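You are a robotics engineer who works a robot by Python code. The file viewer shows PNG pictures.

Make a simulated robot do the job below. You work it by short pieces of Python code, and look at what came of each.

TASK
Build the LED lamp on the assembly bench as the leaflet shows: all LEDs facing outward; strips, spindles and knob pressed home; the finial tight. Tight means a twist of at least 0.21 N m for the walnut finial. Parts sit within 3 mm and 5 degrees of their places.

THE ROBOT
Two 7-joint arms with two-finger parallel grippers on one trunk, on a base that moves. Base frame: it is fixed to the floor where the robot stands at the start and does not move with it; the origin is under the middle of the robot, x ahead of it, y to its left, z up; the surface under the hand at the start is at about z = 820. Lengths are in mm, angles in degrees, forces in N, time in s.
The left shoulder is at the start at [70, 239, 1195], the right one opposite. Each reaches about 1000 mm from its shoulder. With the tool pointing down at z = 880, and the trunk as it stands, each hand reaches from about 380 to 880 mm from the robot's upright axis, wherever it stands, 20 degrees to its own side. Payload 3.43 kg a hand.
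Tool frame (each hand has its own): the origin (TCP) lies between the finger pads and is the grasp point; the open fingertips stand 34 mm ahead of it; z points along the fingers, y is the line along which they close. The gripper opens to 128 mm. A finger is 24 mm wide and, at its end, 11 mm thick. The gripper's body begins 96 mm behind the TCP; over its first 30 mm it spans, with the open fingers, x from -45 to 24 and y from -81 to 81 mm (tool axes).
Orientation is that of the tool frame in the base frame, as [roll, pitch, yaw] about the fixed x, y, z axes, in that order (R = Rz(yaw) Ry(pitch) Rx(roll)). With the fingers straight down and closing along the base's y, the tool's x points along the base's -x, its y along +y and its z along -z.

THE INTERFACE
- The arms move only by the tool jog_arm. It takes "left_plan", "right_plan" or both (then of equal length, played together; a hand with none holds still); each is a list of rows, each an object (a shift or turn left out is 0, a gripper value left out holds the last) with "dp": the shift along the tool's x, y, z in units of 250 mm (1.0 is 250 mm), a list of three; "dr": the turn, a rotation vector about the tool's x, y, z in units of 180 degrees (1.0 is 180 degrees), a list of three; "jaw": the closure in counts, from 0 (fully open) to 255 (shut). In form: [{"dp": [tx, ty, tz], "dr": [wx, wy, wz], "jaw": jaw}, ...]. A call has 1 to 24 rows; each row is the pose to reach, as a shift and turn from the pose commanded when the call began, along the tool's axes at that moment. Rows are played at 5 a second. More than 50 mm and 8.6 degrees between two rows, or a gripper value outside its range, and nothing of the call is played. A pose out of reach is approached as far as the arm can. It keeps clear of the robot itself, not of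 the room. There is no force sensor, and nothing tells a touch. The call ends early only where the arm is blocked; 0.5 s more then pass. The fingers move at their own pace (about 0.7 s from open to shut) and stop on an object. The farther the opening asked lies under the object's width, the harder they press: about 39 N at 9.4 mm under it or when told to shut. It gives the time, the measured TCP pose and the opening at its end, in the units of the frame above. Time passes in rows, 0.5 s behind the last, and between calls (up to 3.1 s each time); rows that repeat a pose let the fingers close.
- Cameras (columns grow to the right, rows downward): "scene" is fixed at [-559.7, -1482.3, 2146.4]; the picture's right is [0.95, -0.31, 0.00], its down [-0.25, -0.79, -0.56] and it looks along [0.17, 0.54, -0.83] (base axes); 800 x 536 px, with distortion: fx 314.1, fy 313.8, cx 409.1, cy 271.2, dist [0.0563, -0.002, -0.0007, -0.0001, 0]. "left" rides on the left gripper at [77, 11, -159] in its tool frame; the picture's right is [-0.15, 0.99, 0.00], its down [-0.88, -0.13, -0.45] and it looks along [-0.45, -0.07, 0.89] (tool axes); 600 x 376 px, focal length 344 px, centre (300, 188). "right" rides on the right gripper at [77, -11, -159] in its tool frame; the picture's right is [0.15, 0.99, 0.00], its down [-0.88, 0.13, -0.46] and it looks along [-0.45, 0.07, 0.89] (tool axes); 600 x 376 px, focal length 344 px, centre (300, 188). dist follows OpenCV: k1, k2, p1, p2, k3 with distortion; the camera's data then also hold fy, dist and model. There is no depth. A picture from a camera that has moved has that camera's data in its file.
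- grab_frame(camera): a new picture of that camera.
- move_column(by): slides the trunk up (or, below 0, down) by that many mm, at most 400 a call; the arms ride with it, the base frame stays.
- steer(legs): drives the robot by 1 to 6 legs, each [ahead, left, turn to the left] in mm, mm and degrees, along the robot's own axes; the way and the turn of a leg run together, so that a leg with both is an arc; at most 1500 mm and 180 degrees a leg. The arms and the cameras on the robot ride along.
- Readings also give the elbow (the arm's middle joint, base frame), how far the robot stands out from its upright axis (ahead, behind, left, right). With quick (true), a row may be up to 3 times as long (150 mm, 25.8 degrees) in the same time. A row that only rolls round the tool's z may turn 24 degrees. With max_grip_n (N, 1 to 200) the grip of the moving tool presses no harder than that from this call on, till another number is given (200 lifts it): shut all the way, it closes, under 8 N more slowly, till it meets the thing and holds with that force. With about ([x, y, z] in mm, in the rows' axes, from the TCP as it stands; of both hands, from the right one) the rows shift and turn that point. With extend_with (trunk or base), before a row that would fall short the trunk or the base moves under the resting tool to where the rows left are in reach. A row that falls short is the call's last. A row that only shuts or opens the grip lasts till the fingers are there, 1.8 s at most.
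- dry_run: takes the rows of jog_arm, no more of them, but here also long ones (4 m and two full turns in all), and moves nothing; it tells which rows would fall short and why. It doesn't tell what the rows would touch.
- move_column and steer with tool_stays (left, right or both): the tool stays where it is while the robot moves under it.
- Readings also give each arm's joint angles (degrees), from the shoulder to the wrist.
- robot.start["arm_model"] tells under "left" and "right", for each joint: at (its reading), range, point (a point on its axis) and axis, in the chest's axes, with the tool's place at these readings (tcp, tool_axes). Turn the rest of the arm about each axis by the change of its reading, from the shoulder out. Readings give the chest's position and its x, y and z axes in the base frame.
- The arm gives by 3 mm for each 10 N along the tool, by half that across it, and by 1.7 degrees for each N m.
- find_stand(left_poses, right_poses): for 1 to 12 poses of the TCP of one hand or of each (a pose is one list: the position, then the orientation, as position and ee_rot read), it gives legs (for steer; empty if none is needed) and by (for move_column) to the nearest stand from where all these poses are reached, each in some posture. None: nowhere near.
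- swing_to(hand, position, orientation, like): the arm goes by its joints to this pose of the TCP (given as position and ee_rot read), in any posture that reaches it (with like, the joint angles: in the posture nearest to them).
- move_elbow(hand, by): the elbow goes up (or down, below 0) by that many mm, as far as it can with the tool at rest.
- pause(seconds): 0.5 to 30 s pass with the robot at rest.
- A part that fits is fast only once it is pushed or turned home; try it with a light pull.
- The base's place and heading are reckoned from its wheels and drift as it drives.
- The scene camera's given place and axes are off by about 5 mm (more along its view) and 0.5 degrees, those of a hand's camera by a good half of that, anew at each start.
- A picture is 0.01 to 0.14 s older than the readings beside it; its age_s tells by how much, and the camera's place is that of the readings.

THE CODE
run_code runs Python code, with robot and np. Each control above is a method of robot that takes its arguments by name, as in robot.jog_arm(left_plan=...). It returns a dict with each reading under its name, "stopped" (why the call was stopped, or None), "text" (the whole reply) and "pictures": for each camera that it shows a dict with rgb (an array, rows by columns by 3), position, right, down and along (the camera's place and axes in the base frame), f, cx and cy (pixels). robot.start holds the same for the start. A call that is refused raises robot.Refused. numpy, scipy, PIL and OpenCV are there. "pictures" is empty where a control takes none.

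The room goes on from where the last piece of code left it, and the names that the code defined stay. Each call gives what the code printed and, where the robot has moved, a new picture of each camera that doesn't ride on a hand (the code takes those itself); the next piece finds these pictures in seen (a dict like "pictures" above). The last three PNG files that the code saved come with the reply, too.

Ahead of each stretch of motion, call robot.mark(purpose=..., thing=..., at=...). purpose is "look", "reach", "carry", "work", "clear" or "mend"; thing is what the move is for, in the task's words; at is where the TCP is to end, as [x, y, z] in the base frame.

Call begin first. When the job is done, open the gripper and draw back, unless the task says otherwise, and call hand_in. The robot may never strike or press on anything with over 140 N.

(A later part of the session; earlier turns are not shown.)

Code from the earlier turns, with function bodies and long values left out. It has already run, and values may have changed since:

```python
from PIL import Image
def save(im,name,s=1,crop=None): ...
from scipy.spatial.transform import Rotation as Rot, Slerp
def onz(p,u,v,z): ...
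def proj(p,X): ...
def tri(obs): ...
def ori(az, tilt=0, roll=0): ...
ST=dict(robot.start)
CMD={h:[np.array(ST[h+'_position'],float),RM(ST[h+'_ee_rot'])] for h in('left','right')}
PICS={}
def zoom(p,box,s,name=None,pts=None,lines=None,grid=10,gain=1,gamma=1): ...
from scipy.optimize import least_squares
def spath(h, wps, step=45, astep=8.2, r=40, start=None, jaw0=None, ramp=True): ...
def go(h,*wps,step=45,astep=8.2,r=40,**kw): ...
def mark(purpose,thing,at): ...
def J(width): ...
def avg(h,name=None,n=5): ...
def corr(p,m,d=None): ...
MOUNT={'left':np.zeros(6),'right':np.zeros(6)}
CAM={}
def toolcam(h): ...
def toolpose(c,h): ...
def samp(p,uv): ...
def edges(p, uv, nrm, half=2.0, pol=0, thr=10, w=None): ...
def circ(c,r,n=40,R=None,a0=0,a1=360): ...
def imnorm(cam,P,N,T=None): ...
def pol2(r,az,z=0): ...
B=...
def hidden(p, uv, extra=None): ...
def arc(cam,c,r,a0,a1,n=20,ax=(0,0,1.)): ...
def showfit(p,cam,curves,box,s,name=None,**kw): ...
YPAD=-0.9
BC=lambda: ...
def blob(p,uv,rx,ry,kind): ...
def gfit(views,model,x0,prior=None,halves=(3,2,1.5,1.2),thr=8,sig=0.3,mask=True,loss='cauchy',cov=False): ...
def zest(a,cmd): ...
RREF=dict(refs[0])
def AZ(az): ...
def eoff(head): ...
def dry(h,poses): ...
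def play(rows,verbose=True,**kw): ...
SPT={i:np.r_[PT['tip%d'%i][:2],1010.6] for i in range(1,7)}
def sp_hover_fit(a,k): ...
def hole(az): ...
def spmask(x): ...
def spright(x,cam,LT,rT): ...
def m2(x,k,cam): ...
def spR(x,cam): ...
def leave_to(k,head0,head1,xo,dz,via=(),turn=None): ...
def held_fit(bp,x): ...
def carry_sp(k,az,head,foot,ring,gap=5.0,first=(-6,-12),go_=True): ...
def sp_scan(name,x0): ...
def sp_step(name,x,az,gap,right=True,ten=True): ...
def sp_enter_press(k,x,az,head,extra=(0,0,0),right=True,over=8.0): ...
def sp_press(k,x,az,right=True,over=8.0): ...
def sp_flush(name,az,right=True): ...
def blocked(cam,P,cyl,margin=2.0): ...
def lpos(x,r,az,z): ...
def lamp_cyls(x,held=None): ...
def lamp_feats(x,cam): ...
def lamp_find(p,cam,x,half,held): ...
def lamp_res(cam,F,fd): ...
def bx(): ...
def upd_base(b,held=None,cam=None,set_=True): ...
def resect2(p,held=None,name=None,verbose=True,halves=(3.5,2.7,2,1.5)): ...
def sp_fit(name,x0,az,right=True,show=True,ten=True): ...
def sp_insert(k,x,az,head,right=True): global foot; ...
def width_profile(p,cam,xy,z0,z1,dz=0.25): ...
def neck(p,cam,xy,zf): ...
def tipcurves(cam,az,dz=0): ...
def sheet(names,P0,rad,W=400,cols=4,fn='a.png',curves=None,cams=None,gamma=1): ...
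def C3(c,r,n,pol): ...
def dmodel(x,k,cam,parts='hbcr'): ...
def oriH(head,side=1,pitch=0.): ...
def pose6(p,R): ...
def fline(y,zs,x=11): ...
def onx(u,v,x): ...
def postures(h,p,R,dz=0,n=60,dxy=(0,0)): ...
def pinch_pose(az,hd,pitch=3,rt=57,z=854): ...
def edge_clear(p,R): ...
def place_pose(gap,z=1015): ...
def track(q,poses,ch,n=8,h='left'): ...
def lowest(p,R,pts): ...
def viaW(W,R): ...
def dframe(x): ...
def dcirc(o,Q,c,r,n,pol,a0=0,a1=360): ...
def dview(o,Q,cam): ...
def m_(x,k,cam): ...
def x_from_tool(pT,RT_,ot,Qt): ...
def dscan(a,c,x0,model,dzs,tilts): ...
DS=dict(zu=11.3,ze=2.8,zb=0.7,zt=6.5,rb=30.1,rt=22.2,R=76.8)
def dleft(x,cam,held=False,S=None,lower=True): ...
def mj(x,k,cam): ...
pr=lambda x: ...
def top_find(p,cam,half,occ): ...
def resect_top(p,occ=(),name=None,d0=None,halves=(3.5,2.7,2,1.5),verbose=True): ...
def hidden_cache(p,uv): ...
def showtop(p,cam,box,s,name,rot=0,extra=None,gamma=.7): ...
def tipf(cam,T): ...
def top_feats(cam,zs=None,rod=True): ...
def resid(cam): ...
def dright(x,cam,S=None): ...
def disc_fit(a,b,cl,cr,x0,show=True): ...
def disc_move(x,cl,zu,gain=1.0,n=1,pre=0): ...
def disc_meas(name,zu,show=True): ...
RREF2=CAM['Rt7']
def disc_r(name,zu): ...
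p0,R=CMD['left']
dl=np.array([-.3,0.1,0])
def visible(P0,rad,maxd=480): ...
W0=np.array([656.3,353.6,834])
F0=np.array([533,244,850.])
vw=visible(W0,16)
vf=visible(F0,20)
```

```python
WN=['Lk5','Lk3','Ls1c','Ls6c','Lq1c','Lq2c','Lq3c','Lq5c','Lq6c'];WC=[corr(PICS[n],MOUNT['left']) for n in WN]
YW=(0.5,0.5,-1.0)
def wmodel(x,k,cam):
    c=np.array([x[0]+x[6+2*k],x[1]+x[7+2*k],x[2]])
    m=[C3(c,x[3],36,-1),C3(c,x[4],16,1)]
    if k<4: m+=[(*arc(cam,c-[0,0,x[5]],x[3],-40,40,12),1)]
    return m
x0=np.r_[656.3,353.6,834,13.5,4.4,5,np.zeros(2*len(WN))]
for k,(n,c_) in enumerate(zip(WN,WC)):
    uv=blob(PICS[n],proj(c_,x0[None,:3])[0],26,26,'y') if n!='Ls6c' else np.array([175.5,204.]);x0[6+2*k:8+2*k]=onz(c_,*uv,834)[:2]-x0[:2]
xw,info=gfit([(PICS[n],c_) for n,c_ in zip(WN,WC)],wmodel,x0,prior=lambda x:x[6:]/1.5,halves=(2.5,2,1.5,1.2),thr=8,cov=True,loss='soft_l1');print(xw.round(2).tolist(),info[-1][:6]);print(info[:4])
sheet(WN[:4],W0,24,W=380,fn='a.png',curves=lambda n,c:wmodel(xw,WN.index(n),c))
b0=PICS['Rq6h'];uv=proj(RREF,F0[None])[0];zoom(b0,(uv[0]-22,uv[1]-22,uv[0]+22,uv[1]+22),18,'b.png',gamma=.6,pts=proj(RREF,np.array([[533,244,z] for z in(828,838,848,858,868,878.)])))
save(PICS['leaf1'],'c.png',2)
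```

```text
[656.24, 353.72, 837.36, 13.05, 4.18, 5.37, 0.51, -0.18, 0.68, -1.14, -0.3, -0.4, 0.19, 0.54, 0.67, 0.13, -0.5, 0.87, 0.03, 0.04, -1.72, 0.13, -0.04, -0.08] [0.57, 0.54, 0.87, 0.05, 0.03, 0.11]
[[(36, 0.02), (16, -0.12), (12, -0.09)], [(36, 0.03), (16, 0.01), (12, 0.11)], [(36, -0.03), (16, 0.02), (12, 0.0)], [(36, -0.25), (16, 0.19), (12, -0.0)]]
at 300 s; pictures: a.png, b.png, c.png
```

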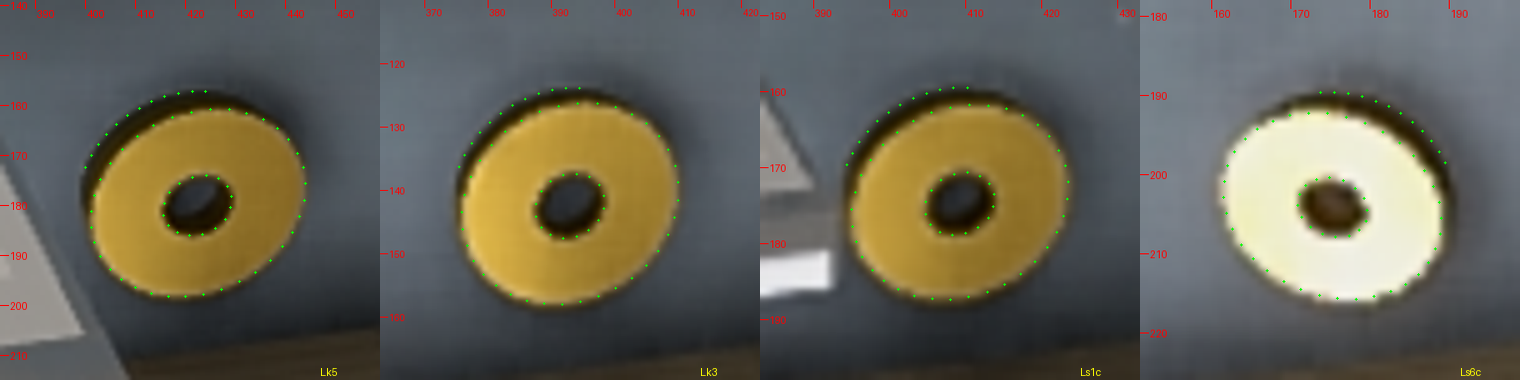

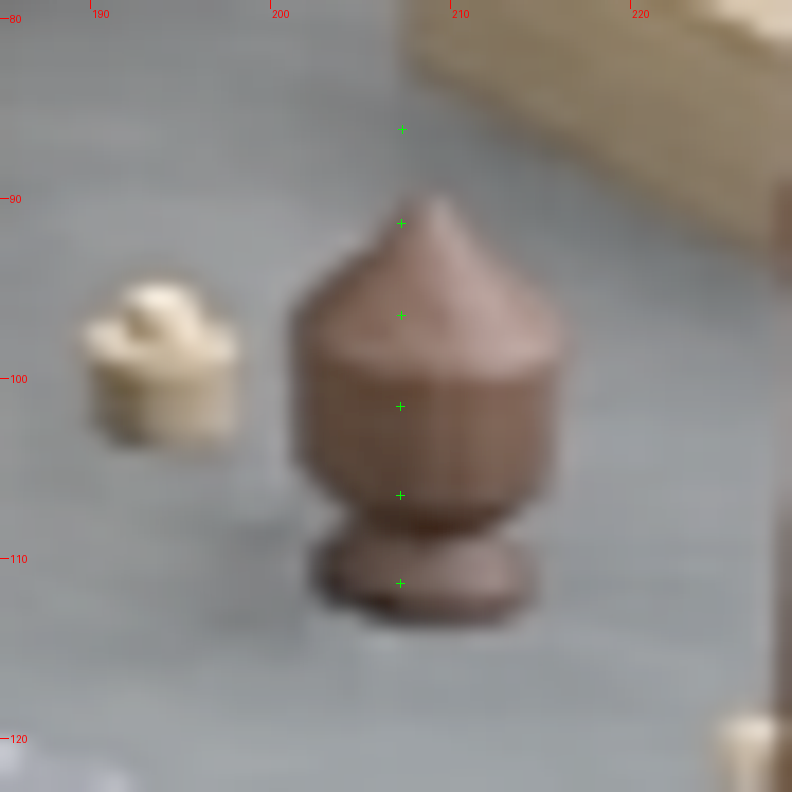

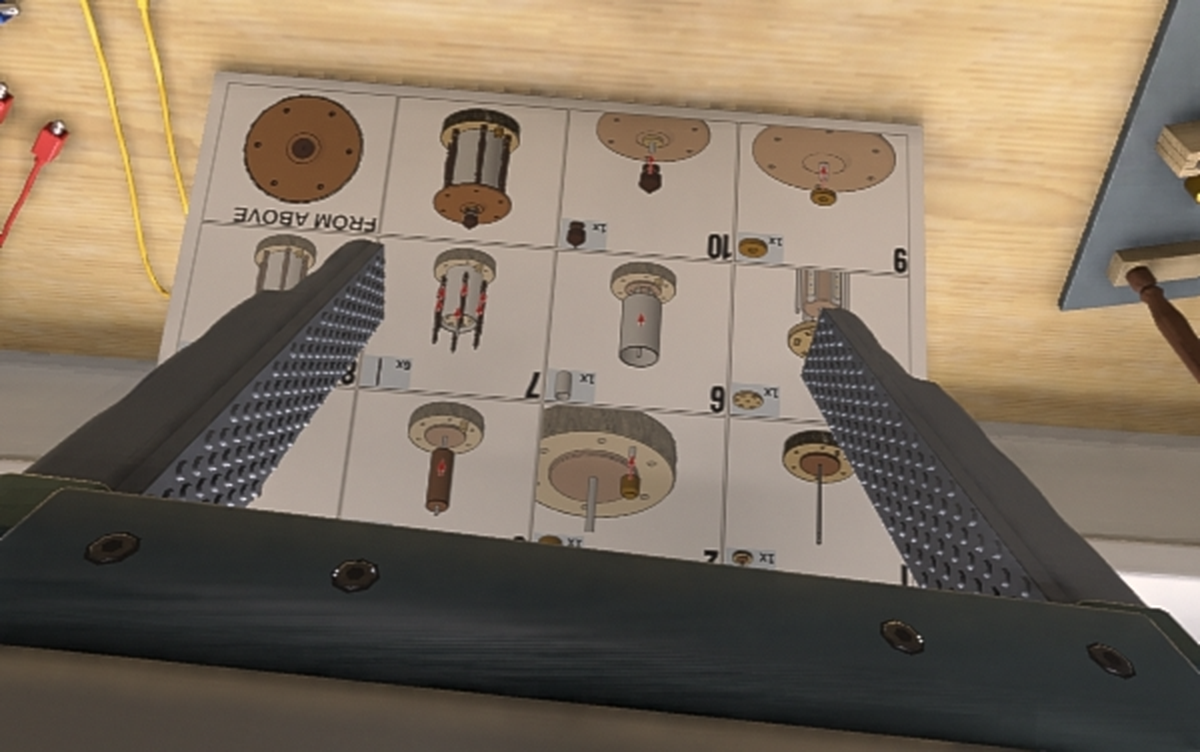

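```python
def cfit(p,c,P0,r,pol,half=(2.5,1.5,1.2)):
    x,info=gfit([(p,c)],lambda x,k,cam:[C3(np.r_[x[:2],P0[2]],x[2],24,pol)],[P0[0],P0[1],r],halves=half,thr=8,mask=False);return proj(c,np.r_[x[:2],P0[2]][None])[0]
res={}
for n in ['Lq2b','Lq2c','Lq5c','Lq5b','Lq6c','Lq6b','Lq3b','Lq4b']:
    p=PICS[n];c=corr(p,MOUNT['left']);o={}
    for key,P,r,pol in [('w',np.array([656.2,353.7,836]),13,-1)]+[('h%d'%k,np.r_[SPT[k][:2],841.6],3.9,1) for k in range(1,int(n[2]))]:
        uv=proj(c,P[None])
        if hidden(p,uv)[0] or not(8<uv[0,0]<592 and 8<uv[0,1]<368): continue
        uv=blob(p,uv[0],24,24,'y') if key=='w' else blob(p,uv[0],7,7,'d');o[key]=cfit(p,c,onz(c,*uv,P[2]),r,pol)
    res[n]=(c,o);print(n,{k:v.round(1).tolist() for k,v in o.items()})
for n1 in('Lq2b','Lq2c'):
    for n2 in('Lq5c','Lq5b'):
        print(n1,n2,[(k,tri([(res[n][0],*res[n][1][k]) for n in(n1,n2)])[0].round(1).tolist()) for k in('w','h1') if k in res[n1][1] and k in res[n2][1]])
I=Image.new('RGB',(1200,600));I.paste(zoom(PICS['Lq2c'],(200,66,230,96),20),(0,0));I.paste(zoom(PICS['Lq5c'],(500,63,530,93),20),(600,0));I.save('a.png')
```

```text
Lq2b {'w': [352.2, 109.9], 'h1': [269.1, 67.3]}
Lq2c {'w': [358.3, 122.8], 'h1': [266.1, 76.4]}
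Lq5c {'w': [378.7, 149.3], 'h1': [481.6, 125.5], 'h2': [436.9, 121.6], 'h3': [391.6, 117.7], 'h4': [346.0, 113.7]}
Lq5b {'w': [369.9, 136.6], 'h1': [462.3, 115.1], 'h2': [422.0, 111.3], 'h3': [381.3, 107.4], 'h4': [340.2, 103.4]}
Lq6c {'w': [431.2, 36.4], 'h4': [372.2, 39.5], 'h5': [333.9, 76.1]}
Lq6b {'w': [416.5, 34.4], 'h4': [363.8, 37.2], 'h5': [329.9, 70.0]}
Lq3b {'w': [274.6, 76.5], 'h2': [277.2, 133.7]}
Lq4b {'w': [285.9, 143.5]}
Lq2b Lq5c [('w', [655.7, 353.6, 836.7]), ('h1', [739.5, 297.4, 844.4])]
Lq2b Lq5b [('w', [656.7, 353.5, 836.8]), ('h1', [740.4, 297.4, 844.6])]
Lq2c Lq5c [('w', [655.3, 354.3, 838.4]), ('h1', [738.8, 298.5, 846.2])]
Lq2c Lq5b [('w', [656.3, 354.2, 838.6]), ('h1', [739.6, 298.5, 846.6])]
at 300 s; pictures: a.png
```

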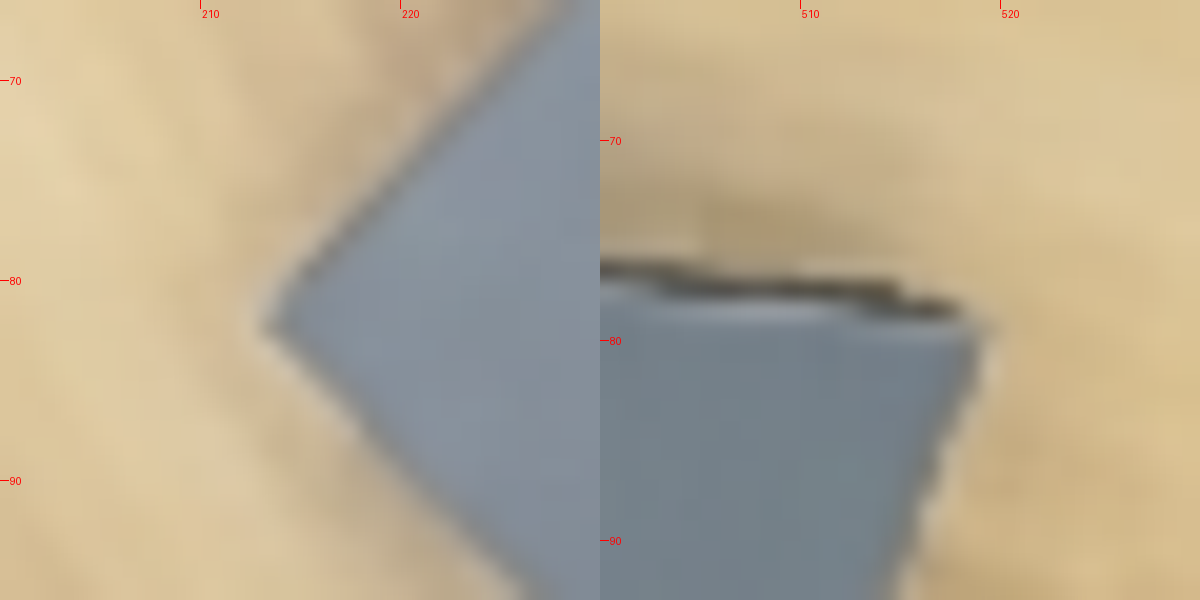

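```python
print('mat corner',tri([(res['Lq2c'][0],213.2,82.2),(res['Lq5c'][0],519.2,79.0)]))
ch=np.array(ST['chest position']);q0=np.array(ST['left_joint angles']);p0,R0_=CMD['left']
out=p0-R0_[:,2]*40+[0,0,1.8]
for hw in(35.4,-54.6,-144.6):
    Rw=ori(hw);hvw=np.array([656.2,353.7,828+34+45]);rv=Rot.from_matrix(R0_.T@Rw).as_rotvec();print('heading',hw,'turn',np.degrees(np.linalg.norm(rv)).round(0))
    Rm=lambda t:R0_@Rot.from_rotvec(rv*t).as_matrix()
    way=[(out,R0_),((520,-10,1040),Rm(.12)),((600,220,1000),Rm(.65)),(hvw+[0,0,25],Rw),(hvw-[0,0,45],Rw)]
    q=track(q0,way+[((650,200,1090),Rw),((638,-97,1100),Rw),((638,-97,1062),Rw)],ch,10)
    print(dry('left',way+[((650,200,1090),Rw),((638,-97,1100),Rw),((638,-97,1062),Rw)]))
```

```text
mat corner (array([791.6, 300.3, 831.9]), [0.6169168179780421, 0.6169168179777588])
heading 35.4 turn 143.0
[ 513. -115. 1015.] [ 36.   2. -90. 111. -55. -99. -15.] elbow [323. 220. 953.] wrist [ 277. -109. 1014.] margin 16 err 0.0
[ 520  -10 1040] [  33.    8.  -80.  124.  -53. -108.  -14.] elbow [310. 267. 945.] wrist [ 289.  -48. 1067.] margin 7 err 0.0
[ 600  220 1000] [  25.  -11.   -9.  118.  -40. -115.  -14.] elbow [278. 146. 935.] wrist [ 499.  121. 1189.] margin 0 err 0.0
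[656. 354. 932.] [  50.  -13.   41.   85.  -43. -115.   -7.] elbow [ 409.  157. 1048.] wrist [ 656.  354. 1168.] margin 0 err 0.0
[656. 354. 862.] [  46.  -14.   43.   80.  -40. -107.   -5.] elbow [ 391.  157. 1025.] wrist [ 656.  354. 1098.] margin 1 err 0.0
[ 650  200 1090] [  71.  -23.   50.   70.  -62. -115.    1.] elbow [ 460.   91. 1191.] wrist [ 738.  246. 1305.] margin 0 err 92.2
[ 638  -97 1100] [  77.   -3.  -61.   72.   67. -112.  103.] elbow [ 489.  183. 1219.] wrist [ 638.  -97. 1336.] margin 0 err 126.9
[ 638  -97 1062] [  74.   -3.  -63.   73.   65. -110.  102.] elbow [ 485.  187. 1197.] wrist [ 638.  -97. 1298.] margin 3 err 0.0
left hand would fall short: row 3, 4, 5, 6, 7, 8 (row 3: the arm would meet the robot's body; short by 9.0 mm and 3.0 degrees; another posture of the arm reaches the last pose; with extend_with the robot looks for a place from which the rows are in reach)
heading -54.6 turn 96.0
[ 513. -115. 1015.] [ 36.   2. -90. 111. -55. -99. -15.] elbow [323. 220. 953.] wrist [ 277. -109. 1014.] margin 16 err 0.0
[ 520  -10 1040] [  36.   12.  -81.  129.  -43. -105.  -21.] elbow [324. 296. 959.] wrist [ 288.  -17. 1083.] margin 10 err 0.0
[ 600  220 1000] [  35.   27.  -33.  125.   22. -114.  -24.] elbow [318. 415. 999.] wrist [ 478.  195. 1200.] margin 1 err 0.0
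[656. 354. 932.] [  43.   30.  -24.   85.   43. -115.  -35.] elbow [ 352.  439. 1048.] wrist [ 656.  354. 1168.] margin 0 err 0.0
[656. 354. 862.] [  39.   29.  -26.   80.   40. -107.  -37.] elbow [ 335.  432. 1026.] wrist [ 656.  354. 1098.] margin 1 err 0.0
[ 650  200 1090] [  71.   30.  -54.   92.   73. -115.   -2.] elbow [ 439.  428. 1193.] wrist [ 650.  200. 1326.] margin 0 err 0.0
[ 638  -97 1100] [  78.   -3.  -63.   72.   69. -112.   13.] elbow [ 490.  186. 1224.] wrist [ 638.  -97. 1336.] margin 0 err 0.0
[ 638  -97 1062] [  75.   -2.  -64.   73.   67. -109.   13.] elbow [ 486.  189. 1202.] wrist [ 638.  -97. 1298.] margin 4 err 0.0
every row is in reach
heading -144.6 turn 102.0
[ 513. -115. 1015.] [ 36.   2. -90. 111. -55. -99. -15.] elbow [323. 220. 953.] wrist [ 277. -109. 1014.] margin 16 err 0.0
[ 520  -10 1040] [  39.   17.  -84.  132.  -38. -100.  -25.] elbow [339. 334. 980.] wrist [ 289.   15. 1081.] margin 12 err 0.0
[ 600  220 1000] [ 61.  54. -71. 124.  50. -73. -60.] elbow [ 321.  561. 1177.] wrist [ 482.  265. 1199.] margin 5 err 0.0
[656. 354. 932.] [  69.   47.  -77.   85.   77.  -86. -108.] elbow [ 368.  527. 1198.] wrist [ 656.  354. 1168.] margin 23 err 0.0
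[656. 354. 862.] [  64.   45.  -79.   80.   74.  -80. -110.] elbow [ 367.  515. 1166.] wrist [ 656.  354. 1098.] margin 29 err 0.0
[ 650  200 1090] [  82.   35.  -74.   92.   84. -102.  -89.] elbow [ 437.  455. 1261.] wrist [ 650.  200. 1326.] margin 13 err 0.0
[ 638  -97 1100] [  86.    0.  -77.   72.   82. -101.  -74.] elbow [ 498.  205. 1276.] wrist [ 638.  -97. 1336.] margin 13 err 0.0
[ 638  -97 1062] [ 83.   1. -79.  73.  80. -98. -74.] elbow [ 497.  207. 1254.] wrist [ 638.  -97. 1298.] margin 14 err 0.0
every row is in reach
at 300 s; pictures: scene
```

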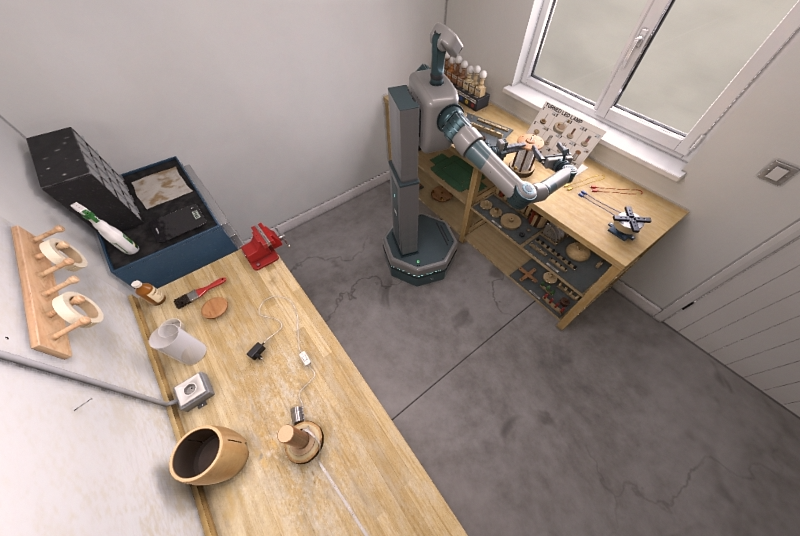

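```python
p0,R0_=CMD['left'];p1=p0+[0,0,1.6];out=p1-R0_[:,2]*46
hw=-144.6;Rw=ori(hw);WXY=np.array([656.2,353.7,0]);ZM=827.6
gw=WXY+[0,0,ZM+0.8+34]+Rw@np.array([0.9,-YPAD,0])-eoff(hw)*[.4,.4,1];hvw=gw+[0,0,30]
rv=Rot.from_matrix(R0_.T@Rw).as_rotvec();Rm=lambda t:R0_@Rot.from_rotvec(rv*t).as_matrix()
way=[((508,-15,1035),Rm(.12),J(22),35),((595,220,1000),Rm(.65),J(32),45),(hvw+[-8,-18,32],Rw,J(38),40),(hvw,Rw,J(38),18)]
t=dry('left',[(out,R0_)]+[(w[0],w[1]) for w in way]+[(gw,Rw)]);print(t);assert 'every row' in t
rows=spath('left',[(out,R0_,J(20),18)]+way,r=18,start=(p1,R0_),jaw0=J(20))
C=BC()*[1,1,0]
print([(int(min(np.hypot(*(p+R@[x_,0,34]-C)[:2]) for x_ in(-12,11))),int(p[2])) for p,R,_ in rows[:12]],len(rows))
mark('clear','top disc',out);play({'left':[(p1,R0_,255),(p1,R0_,J(20))]})
mark('reach','brass washer',gw);play({'left':rows});print(ST['left_elbow'])
a=avg('left','Lw1',5);b=avg('right','Rw1',6);save(a,'a.png',2);save(b,'b.png',2)
```

```text
every row is in reach
[(62, 1014), (79, 1014), (94, 1015), (98, 1022), (106, 1029), (120, 1033), (136, 1029), (157, 1024), (184, 1019), (213, 1013), (245, 1008), (278, 1003)] 20
left t 301.2 pos [ 552.9 -117.5 1017.5] err [ 0.  -1.   2.7] rot err [-0.03, 0.05, -0.15] grip 19.8 q [38.4, 2.4, -87.5, 107.7, -52.0, -95.9, -13.2]
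left t 305.7 pos [656.2 354.8 891.6] err [0.1 1.3 1. ] rot err [0.24, 0.17, 0.1] grip 37.8 q [64.0, 46.0, -73.6, 83.6, 72.5, -85.3, -108.6]
[360.8, 528.8, 1168.1]
at 306 s; pictures: scene, a.png, b.png
```

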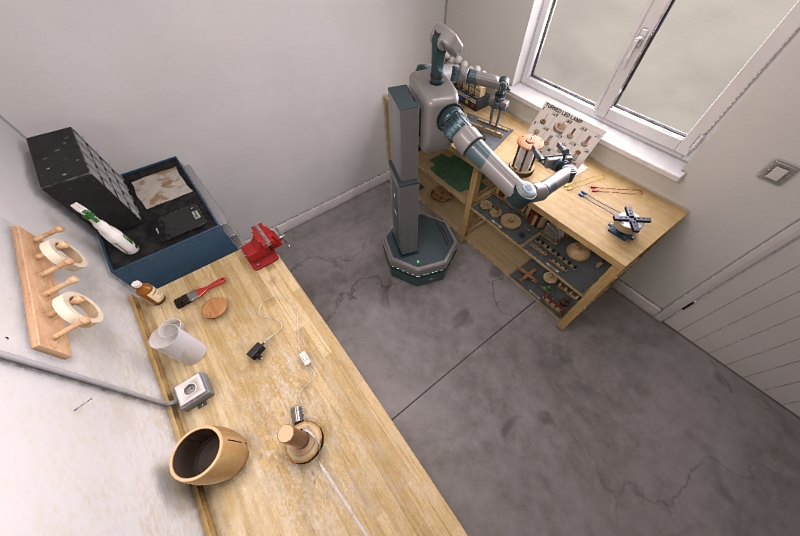

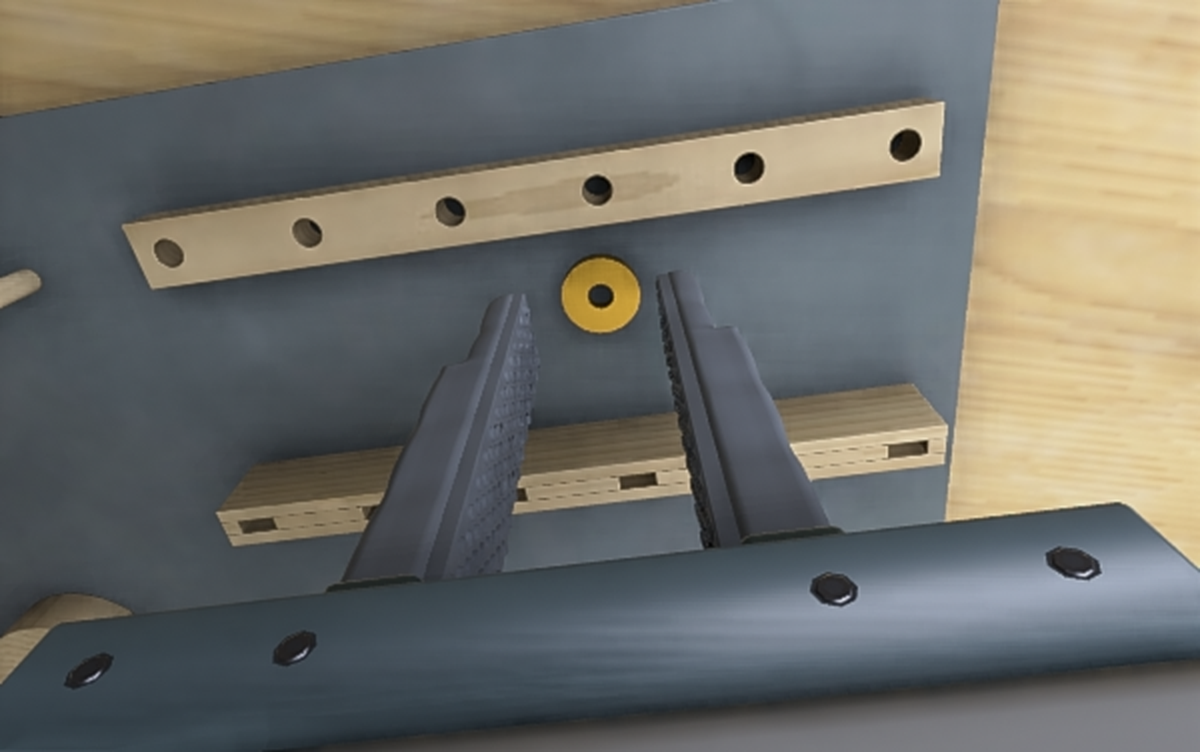

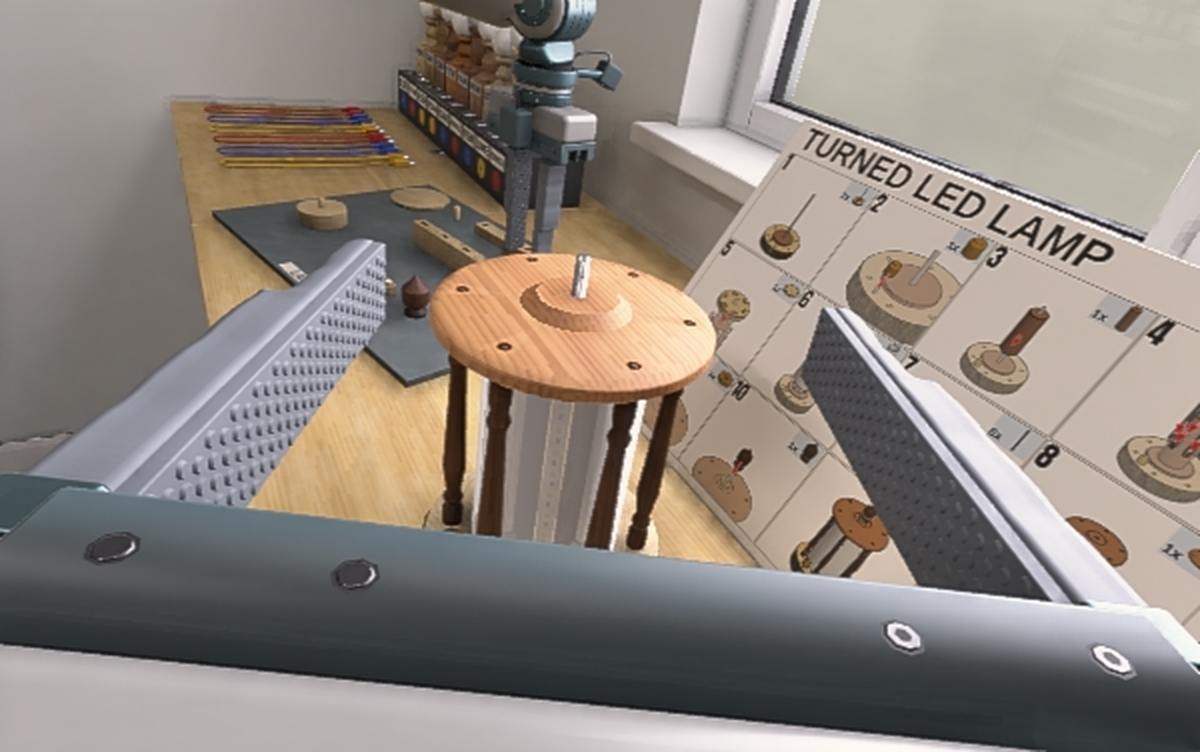

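```python
c=corr(a,MOUNT['left']);pT,RT_=toolpose(c,'left')
hs=[]
for k in range(1,7):
    P=np.r_[SPT[k][:2],841.6];uv=blob(a,proj(c,P[None])[0],11,11,'d');hs.append(onz(c,*cfit(a,c,onz(c,*uv,841.6),4.4,1),841.6))
hs=np.array(hs);print(hs.round(1),np.linalg.norm(np.diff(hs,axis=0),axis=1).round(2))
def wfit(a,c,z,x0=None):
    if x0 is None: x0=onz(c,*blob(a,proj(c,np.r_[WXY[:2],z][None])[0],30,30,'y'),z)
    x,info=gfit([(a,c)],lambda x,k,cam:[C3(np.r_[x[:2],z],x[2],48,-1),C3(np.r_[x[:2],z],x[3],20,1)],[x0[0],x0[1],13,4.2],halves=(2.5,1.5,1.2),thr=8,mask=False);return x,info
xw,info=wfit(a,c,833.8);print(xw.round(2),info,'in tool',(RT_.T@(np.r_[xw[:2],833.8]-pT)).round(2),'tool',pT,'cmd',CMD['left'][0],'zest',zest(a,CMD['left'][0]))
```

```text
[[738.6 297.2 841.6]
 [712.3 334.4 841.6]
 [686.1 371.6 841.6]
 [659.9 408.7 841.6]
 [633.8 445.8 841.6]
 [607.7 482.7 841.6]] [45.5 45.5 45.4 45.4 45.2]
[653.9 354.   13.2   4.3] [[(48, 0.01), (20, 0.01)]] in tool [-2.3  0.4 59.7] tool [655.8 355.6 893.5] cmd [656.1 353.5 890.6] zest 891.8845579987914
at 306 s; pictures: none, as the robot has not moved
```

```python
p0,R=CMD['left'];pt=p0+R@np.array([-1.1,1.3,30.3])
play({'left':spath('left',[(pt+[0,0,6],R,J(34),14),(pt,R,J(34),6)],r=0)+[(pt,R,J(34)),(pt,R,255)]})
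a=avg('left','Lw2',5);c=corr(a,MOUNT['left']);pT,RT_=toolpose(c,'left');print(pT,pt)
zoom(a,(240,120,360,220),9,'a.png',gamma=.7)
```

```text
left t 307.3 pos [655.2 354.3 863.2] err [-0.7  2.5  2.9] rot err [0.24, 0.17, 0.2] grip 24.3 q [62.0, 44.7, -74.0, 81.3, 71.1, -82.8, -109.4]
[655.8 354.7 864.4] [655.9 351.8 860.3]
at 307 s; pictures: scene, a.png
```

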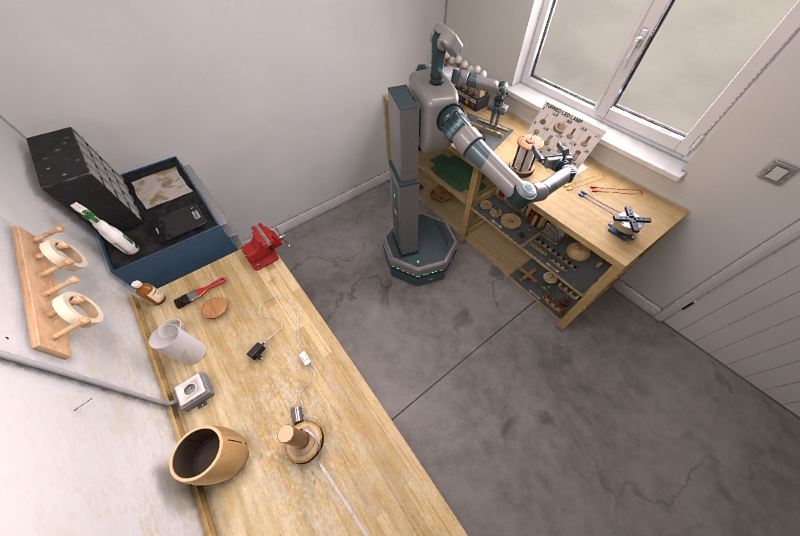

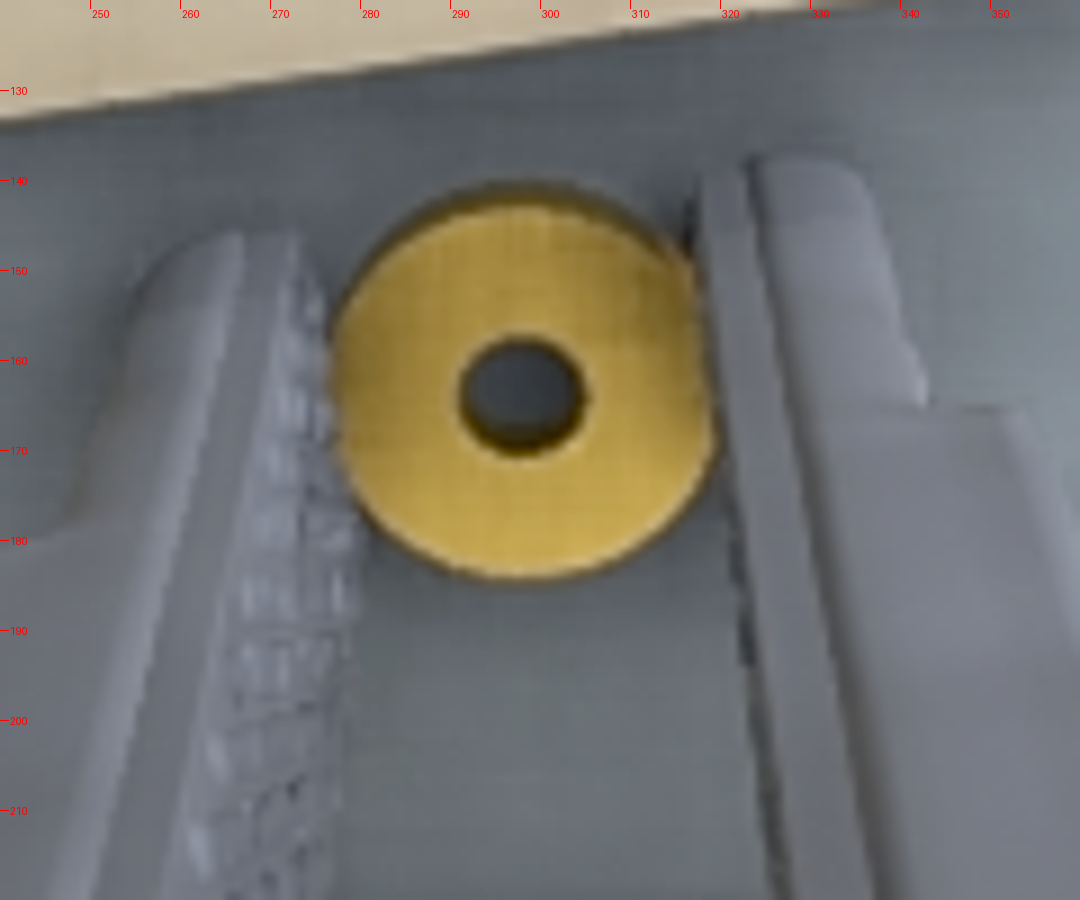

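```python
T=toolcam('left')
def wtool(a,z=28.2):
    mm=lambda x,k,cam:[dcirc(np.r_[x[:2],z],np.diag([1,-1,-1.]),[0,0,0],x[2],16,-1,a0,a0+110)+(YW,) for a0 in(-55,125)]+[dcirc(np.r_[x[:2],z],np.diag([1,-1,-1.]),[0,0,0],x[3],20,1)+(YW,)]
    x,info=gfit([(a,T)],mm,[-1.5,-1,13.1,4.25],halves=(3,2,1.2),thr=8,mask=False);print('washer in tool',x.round(2).tolist(),info);return np.r_[x[:2],z]
WT=wtool(a)
hp=-100;Rp=ori(hp);C=BC()*[1,1,0]
hov=C+[-.6,0.5,1049.3+6+6]-Rp@WT-eoff(hp)
p0,R=CMD['left']
wps=[(p0+[0,0,30],R,255,16),(p0+[-2,-60,130],ori(-137),255,40),(np.r_[hov[:2]+[4,130],1108],ori(-108),255,45),(hov+[0,14,15],Rp,255,30),(hov,Rp,255,12)]
t=dry('left',[(w[0],w[1]) for w in wps]);print(t);assert 'every row' in t
mark('carry','brass washer',hov-[0,0,27]);go('left',*wps,r=50)
a=avg('left','Lw3',5);b=avg('right','Rw3',6);save(a,'a.png',2);zoom(b,(230,70,350,190),9,'b.png');WT=wtool(a)
```

```text
washer in tool [-0.3, -0.81, 13.11, 4.12] [[(15, -0.01), (16, -0.01), (20, 0.01)]]
every row is in reach
left t 311.3 pos [ 636.   -99.1 1087.6] err [-0.7 -0.8 -0.1] rot err [0.12, 0.08, 0.2] grip 24.3 q [85.5, 0.2, -78.1, 73.4, 82.1, -100.0, -27.9]
washer in tool [-0.21, -0.8, 13.03, 4.32] [[(6, 0.07), (16, -0.05), (20, 0.01)]]
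at 311 s; pictures: scene, a.png, b.png
```

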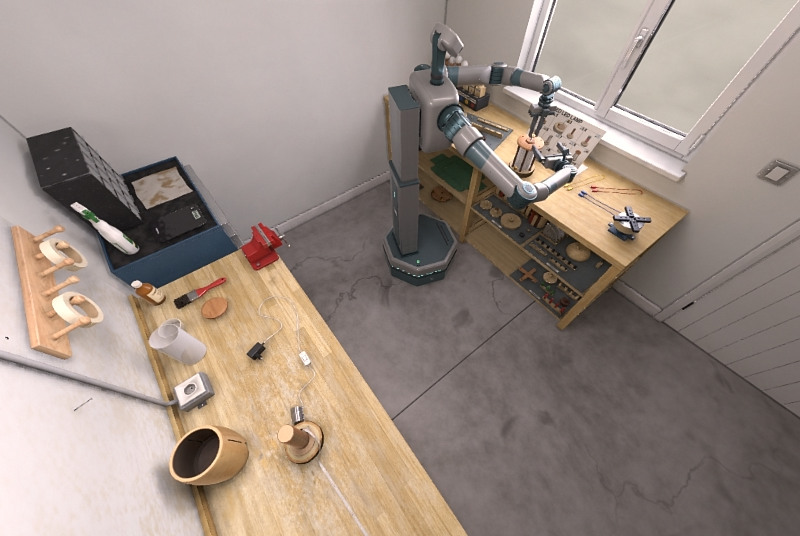

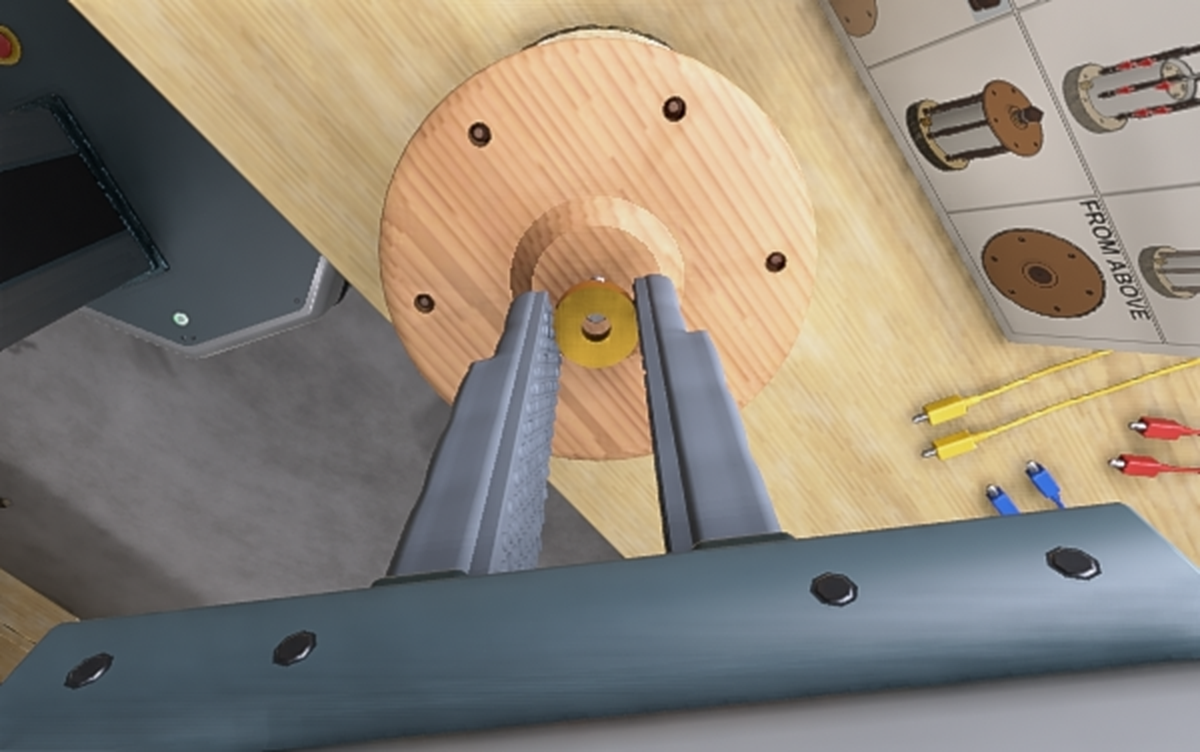

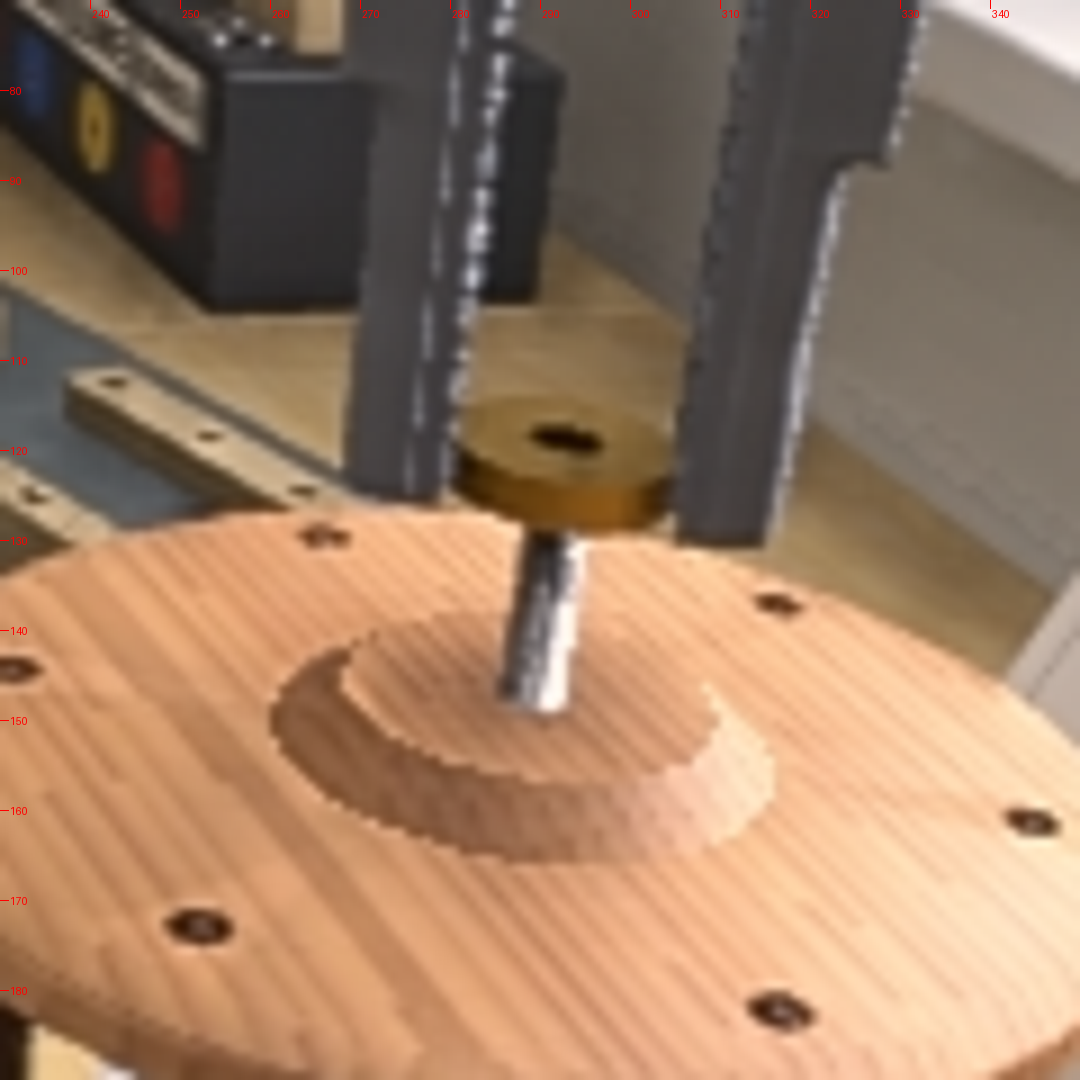

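```python
XL=np.array([B['x'],B['y'],1021.0,AZ(49)-60,0,0]);ZB=XL[2]+DS['zt'];ZTIP=1049.3
def disc_feats(cam,x=None):
    x=XL if x is None else x;o,Q=dframe(x);az=dview(o,Q,cam);el=np.degrees(np.arctan2((cam['position']-o)[2],np.hypot(*(cam['position']-o)[:2])))
    m=[dcirc(o,Q,pol2(61.43,60*i,0),3.5,14,1)+('h',) for i in range(6)]
    w=180 if el>50 else 95
    m+=[dcirc(o,Q,[0,0,DS['zb']],DS['rb'],40,0,az-w,az+w)+('b',),dcirc(o,Q,[0,0,DS['zt']],DS['rt'],32,0,az-w,az+w)+('b',)]
    return m
def resect_disc(p,occ=(),name=None,d0=None,halves=(4,3,2,1.5),verbose=True,sp=(2,2,2,.1,.1,.3)):
    m=MOUNT[p['hand']];d=np.zeros(6) if d0 is None else np.array(d0,float)
    def found(cam,half,only=None):
        fd=[]
        for P,N,T_,pol,own in disc_feats(cam):
            uv,nr=imnorm(cam,P,N,T_);off,ok,g=edges(p,uv,nr,half,pol,10);ok&=~hidden_cache(p,uv)
            if only and own!=only: ok[:]=False
            for e in occ: ok&=~blocked(cam,P,e,1.2)
            fd.append((np.where(ok)[0],(uv+off[:,None]*nr)[ok],nr[ok]))
        return fd
    if d0 is None:
        best=None;c0=corr(p,m);F=disc_feats(c0)[:6]
        for u in np.arange(-6,6.1,.75):
            for v in np.arange(-6,6.1,.75):
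                dd=np.r_[u*c0['right']+v*c0['down'],0,0,0];cam=corr(p,m,dd);s_=0
                for P,N,T_,pol,own in F:
                    uv,nr=imnorm(cam,P,N,T_);s_+=(samp(p,uv+nr)-samp(p,uv-nr)).mean(1).clip(-20,60)[~hidden_cache(p,uv)].sum()
                if best is None or s_>best[0]: best=(s_,dd)
        d=best[1]
    for half in halves:
        cam=corr(p,m,d);fd=found(cam,half if half>2.5 else half,'h' if half>2.5 else None);F=disc_feats(cam)
        s=least_squares(lambda d:np.r_[lamp_res(corr(p,m,d),F,fd)/.4,d/np.array(sp)],d,loss='cauchy');d=s.x
    cam=corr(p,m,d);r=lamp_res(cam,F,fd);cam.update(d=d,fd=fd,F=F,med=np.median(np.abs(r)))
    if verbose: print('resect',p['hand'],d.round(2).tolist(),'n',[len(f[0]) for f in fd],'med',cam['med'].round(2))
    if name: CAM[name]=cam
    return cam
def w_meas(name,x0,take=True,show=True):
    a,b=(avg('left','L'+name,5),avg('right','R'+name,6)) if take else (PICS['L'+name],PICS['R'+name])
    occ=[(np.array(x0),13.5,x0[2]-6.5,x0[2]),(BC(),4,1028,1050)]
    cl=resect_disc(a,occ,'L'+name);cr=resect_disc(b,occ,'R'+name)
    pT,RT_=toolpose(cl,'left');w0=pT+RT_@WT
    def mm(x,k,cam):
        c_=np.array(x[:3])
        if k==0: return [C3(c_,4.25,20,1)+(YW,),(*arc(cam,c_,13.08,125,235,16),-1,YW)]
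        return [C3(c_,4.25,16,1),(*arc(cam,c_,13.08,-60,10,10),0),(*arc(cam,c_-[0,0,x[3]],13.08,-25,45,10),1)]
    x,info=gfit([(a,cl),(b,cr)],mm,np.r_[w0,6],prior=lambda x:[(x[3]-6)*2],halves=(2.5,2,1.5,1.2),thr=6,mask=False,cov=True)
    print('washer',x.round(2).tolist(),info,'in tool',(RT_.T@(x[:3]-pT)).round(2).tolist());print('offset',(x[:2]-XL[:2]).round(2).tolist(),'gap',(x[2]-x[3]-ZTIP).round(2),'seen-cmd',(pT-CMD['left'][0]).round(1))
    if show:
        I=Image.new('RGB',(1400,700));I.paste(showfit(a,cl,mm(x,0,cl),(263,125,333,195),10),(0,0));I.paste(showfit(b,cr,mm(x,1,cr),(257,100,327,170),10),(700,0));I.save('c.png')
    return x,cl,cr
x,cl,cr=w_meas('w3',np.r_[XL[:2],1061.3],take=False)
# rod against the disc in the right picture without the washer
b1=PICS['Rw1'];c1=resect_disc(b1,[(BC(),4,1028,1050)],'Rw1');uv=proj(c1,np.r_[XL[:2],1038][None])[0]
showfit(b1,c1,[C3(np.r_[XL[:2],z],3.8,16,0) for z in(ZB,1038,ZTIP)],(uv[0]-14,uv[1]-16,uv[0]+14,uv[1]+16),20,'b.png')
```

```text
resect left [2.19, 1.97, -0.42, 0.0, -0.02, 0.28] n [14, 14, 14, 14, 0, 0, 19, 11] med 0.14
resect right [3.38, -0.94, 0.11, -0.02, -0.02, 0.14] n [14, 14, 14, 14, 14, 14, 37, 30] med 0.14
washer [638.83, -97.99, 1059.74, 5.96] [[(20, -0.19), (16, -0.04)], [(16, 0.08), (9, -0.0), (8, 0.01)], [0.07, 0.06, 0.08, 0.2]] in tool [-1.16, -0.95, 30.3]
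offset [-0.32, -0.29] gap 4.48 seen-cmd [3.3 1.3 2.3]
resect right [3.15, -0.7, 0.76, 0.01, -0.07, 0.08] n [14, 14, 14, 14, 14, 14, 36, 30] med 0.15
at 311 s; pictures: c.png, b.png
```

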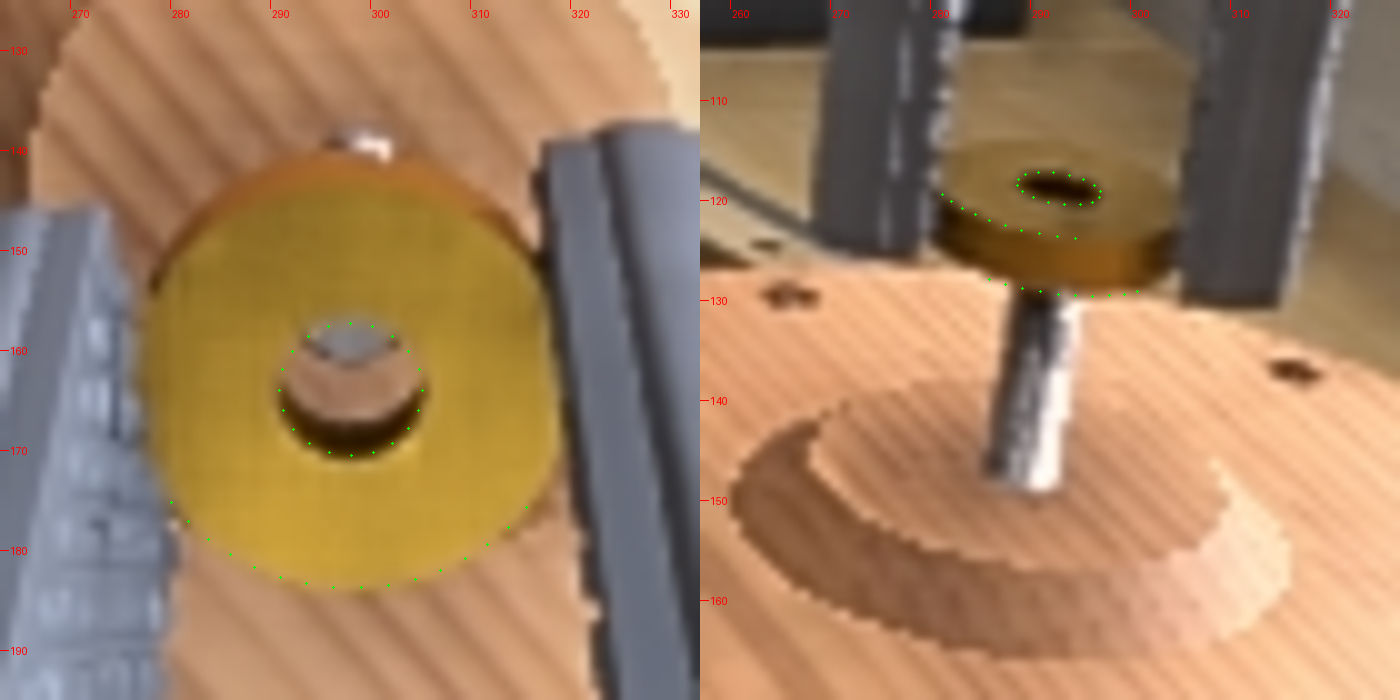

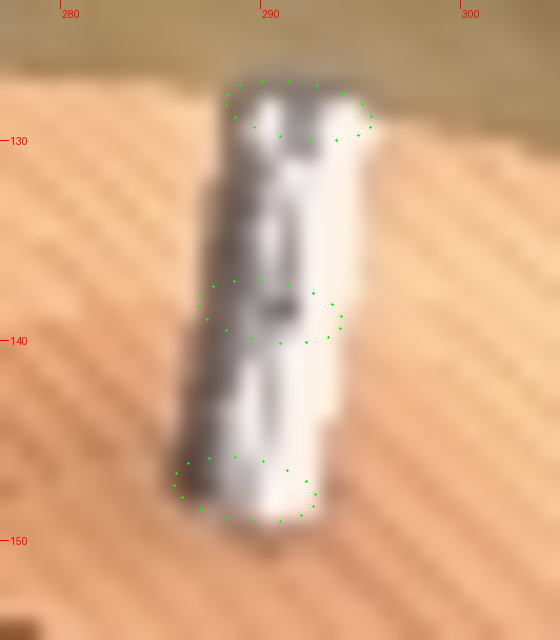

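```python
pT,RT_=toolpose(cl,'left');WT=RT_.T@(x[:3]-pT)
uv=proj(cl,arc(cl,np.r_[XL[:2],ZTIP],3.7,175,185,3)[0]);print('rod tip far edge expected at',uv[1])
p0,R=CMD['left'];dl=np.array([.35,.25,0])
play({'left':[(p0+dl+[0,0,z],R,255) for z in(-1.5,-4,-6.2,-8)]})
x,cl,cr=w_meas('w4',x[:3]+[0,0,-8])
```

```text
rod tip far edge expected at [298.5 162.4]
left t 312.4 pos [ 637.4  -97.4 1080.2] err [0.3 0.7 0.5] rot err [0.15, 0.28, 0.1] grip 24.3 q [84.9, 0.2, -78.4, 73.0, 81.7, -99.6, -28.3]
resect left [2.57, 0.2, 0.11, -0.0, -0.03, 0.14] n [14, 14, 14, 14, 0, 0, 20, 9] med 0.14
resect right [3.34, -1.14, 0.04, 0.0, -0.03, 0.17] n [14, 13, 13, 14, 14, 14, 37, 29] med 0.14
washer [639.76, -97.54, 1052.85, 5.88] [[(20, 0.05), (16, -0.09)], [(16, 0.15), (10, -0.07), (8, -0.06)], [0.06, 0.06, 0.09, 0.2]] in tool [-1.32, -1.03, 30.51]
offset [0.61, 0.16] gap -2.33 seen-cmd [4.1 1.6 3.7]
at 312 s; pictures: scene, c.png
```

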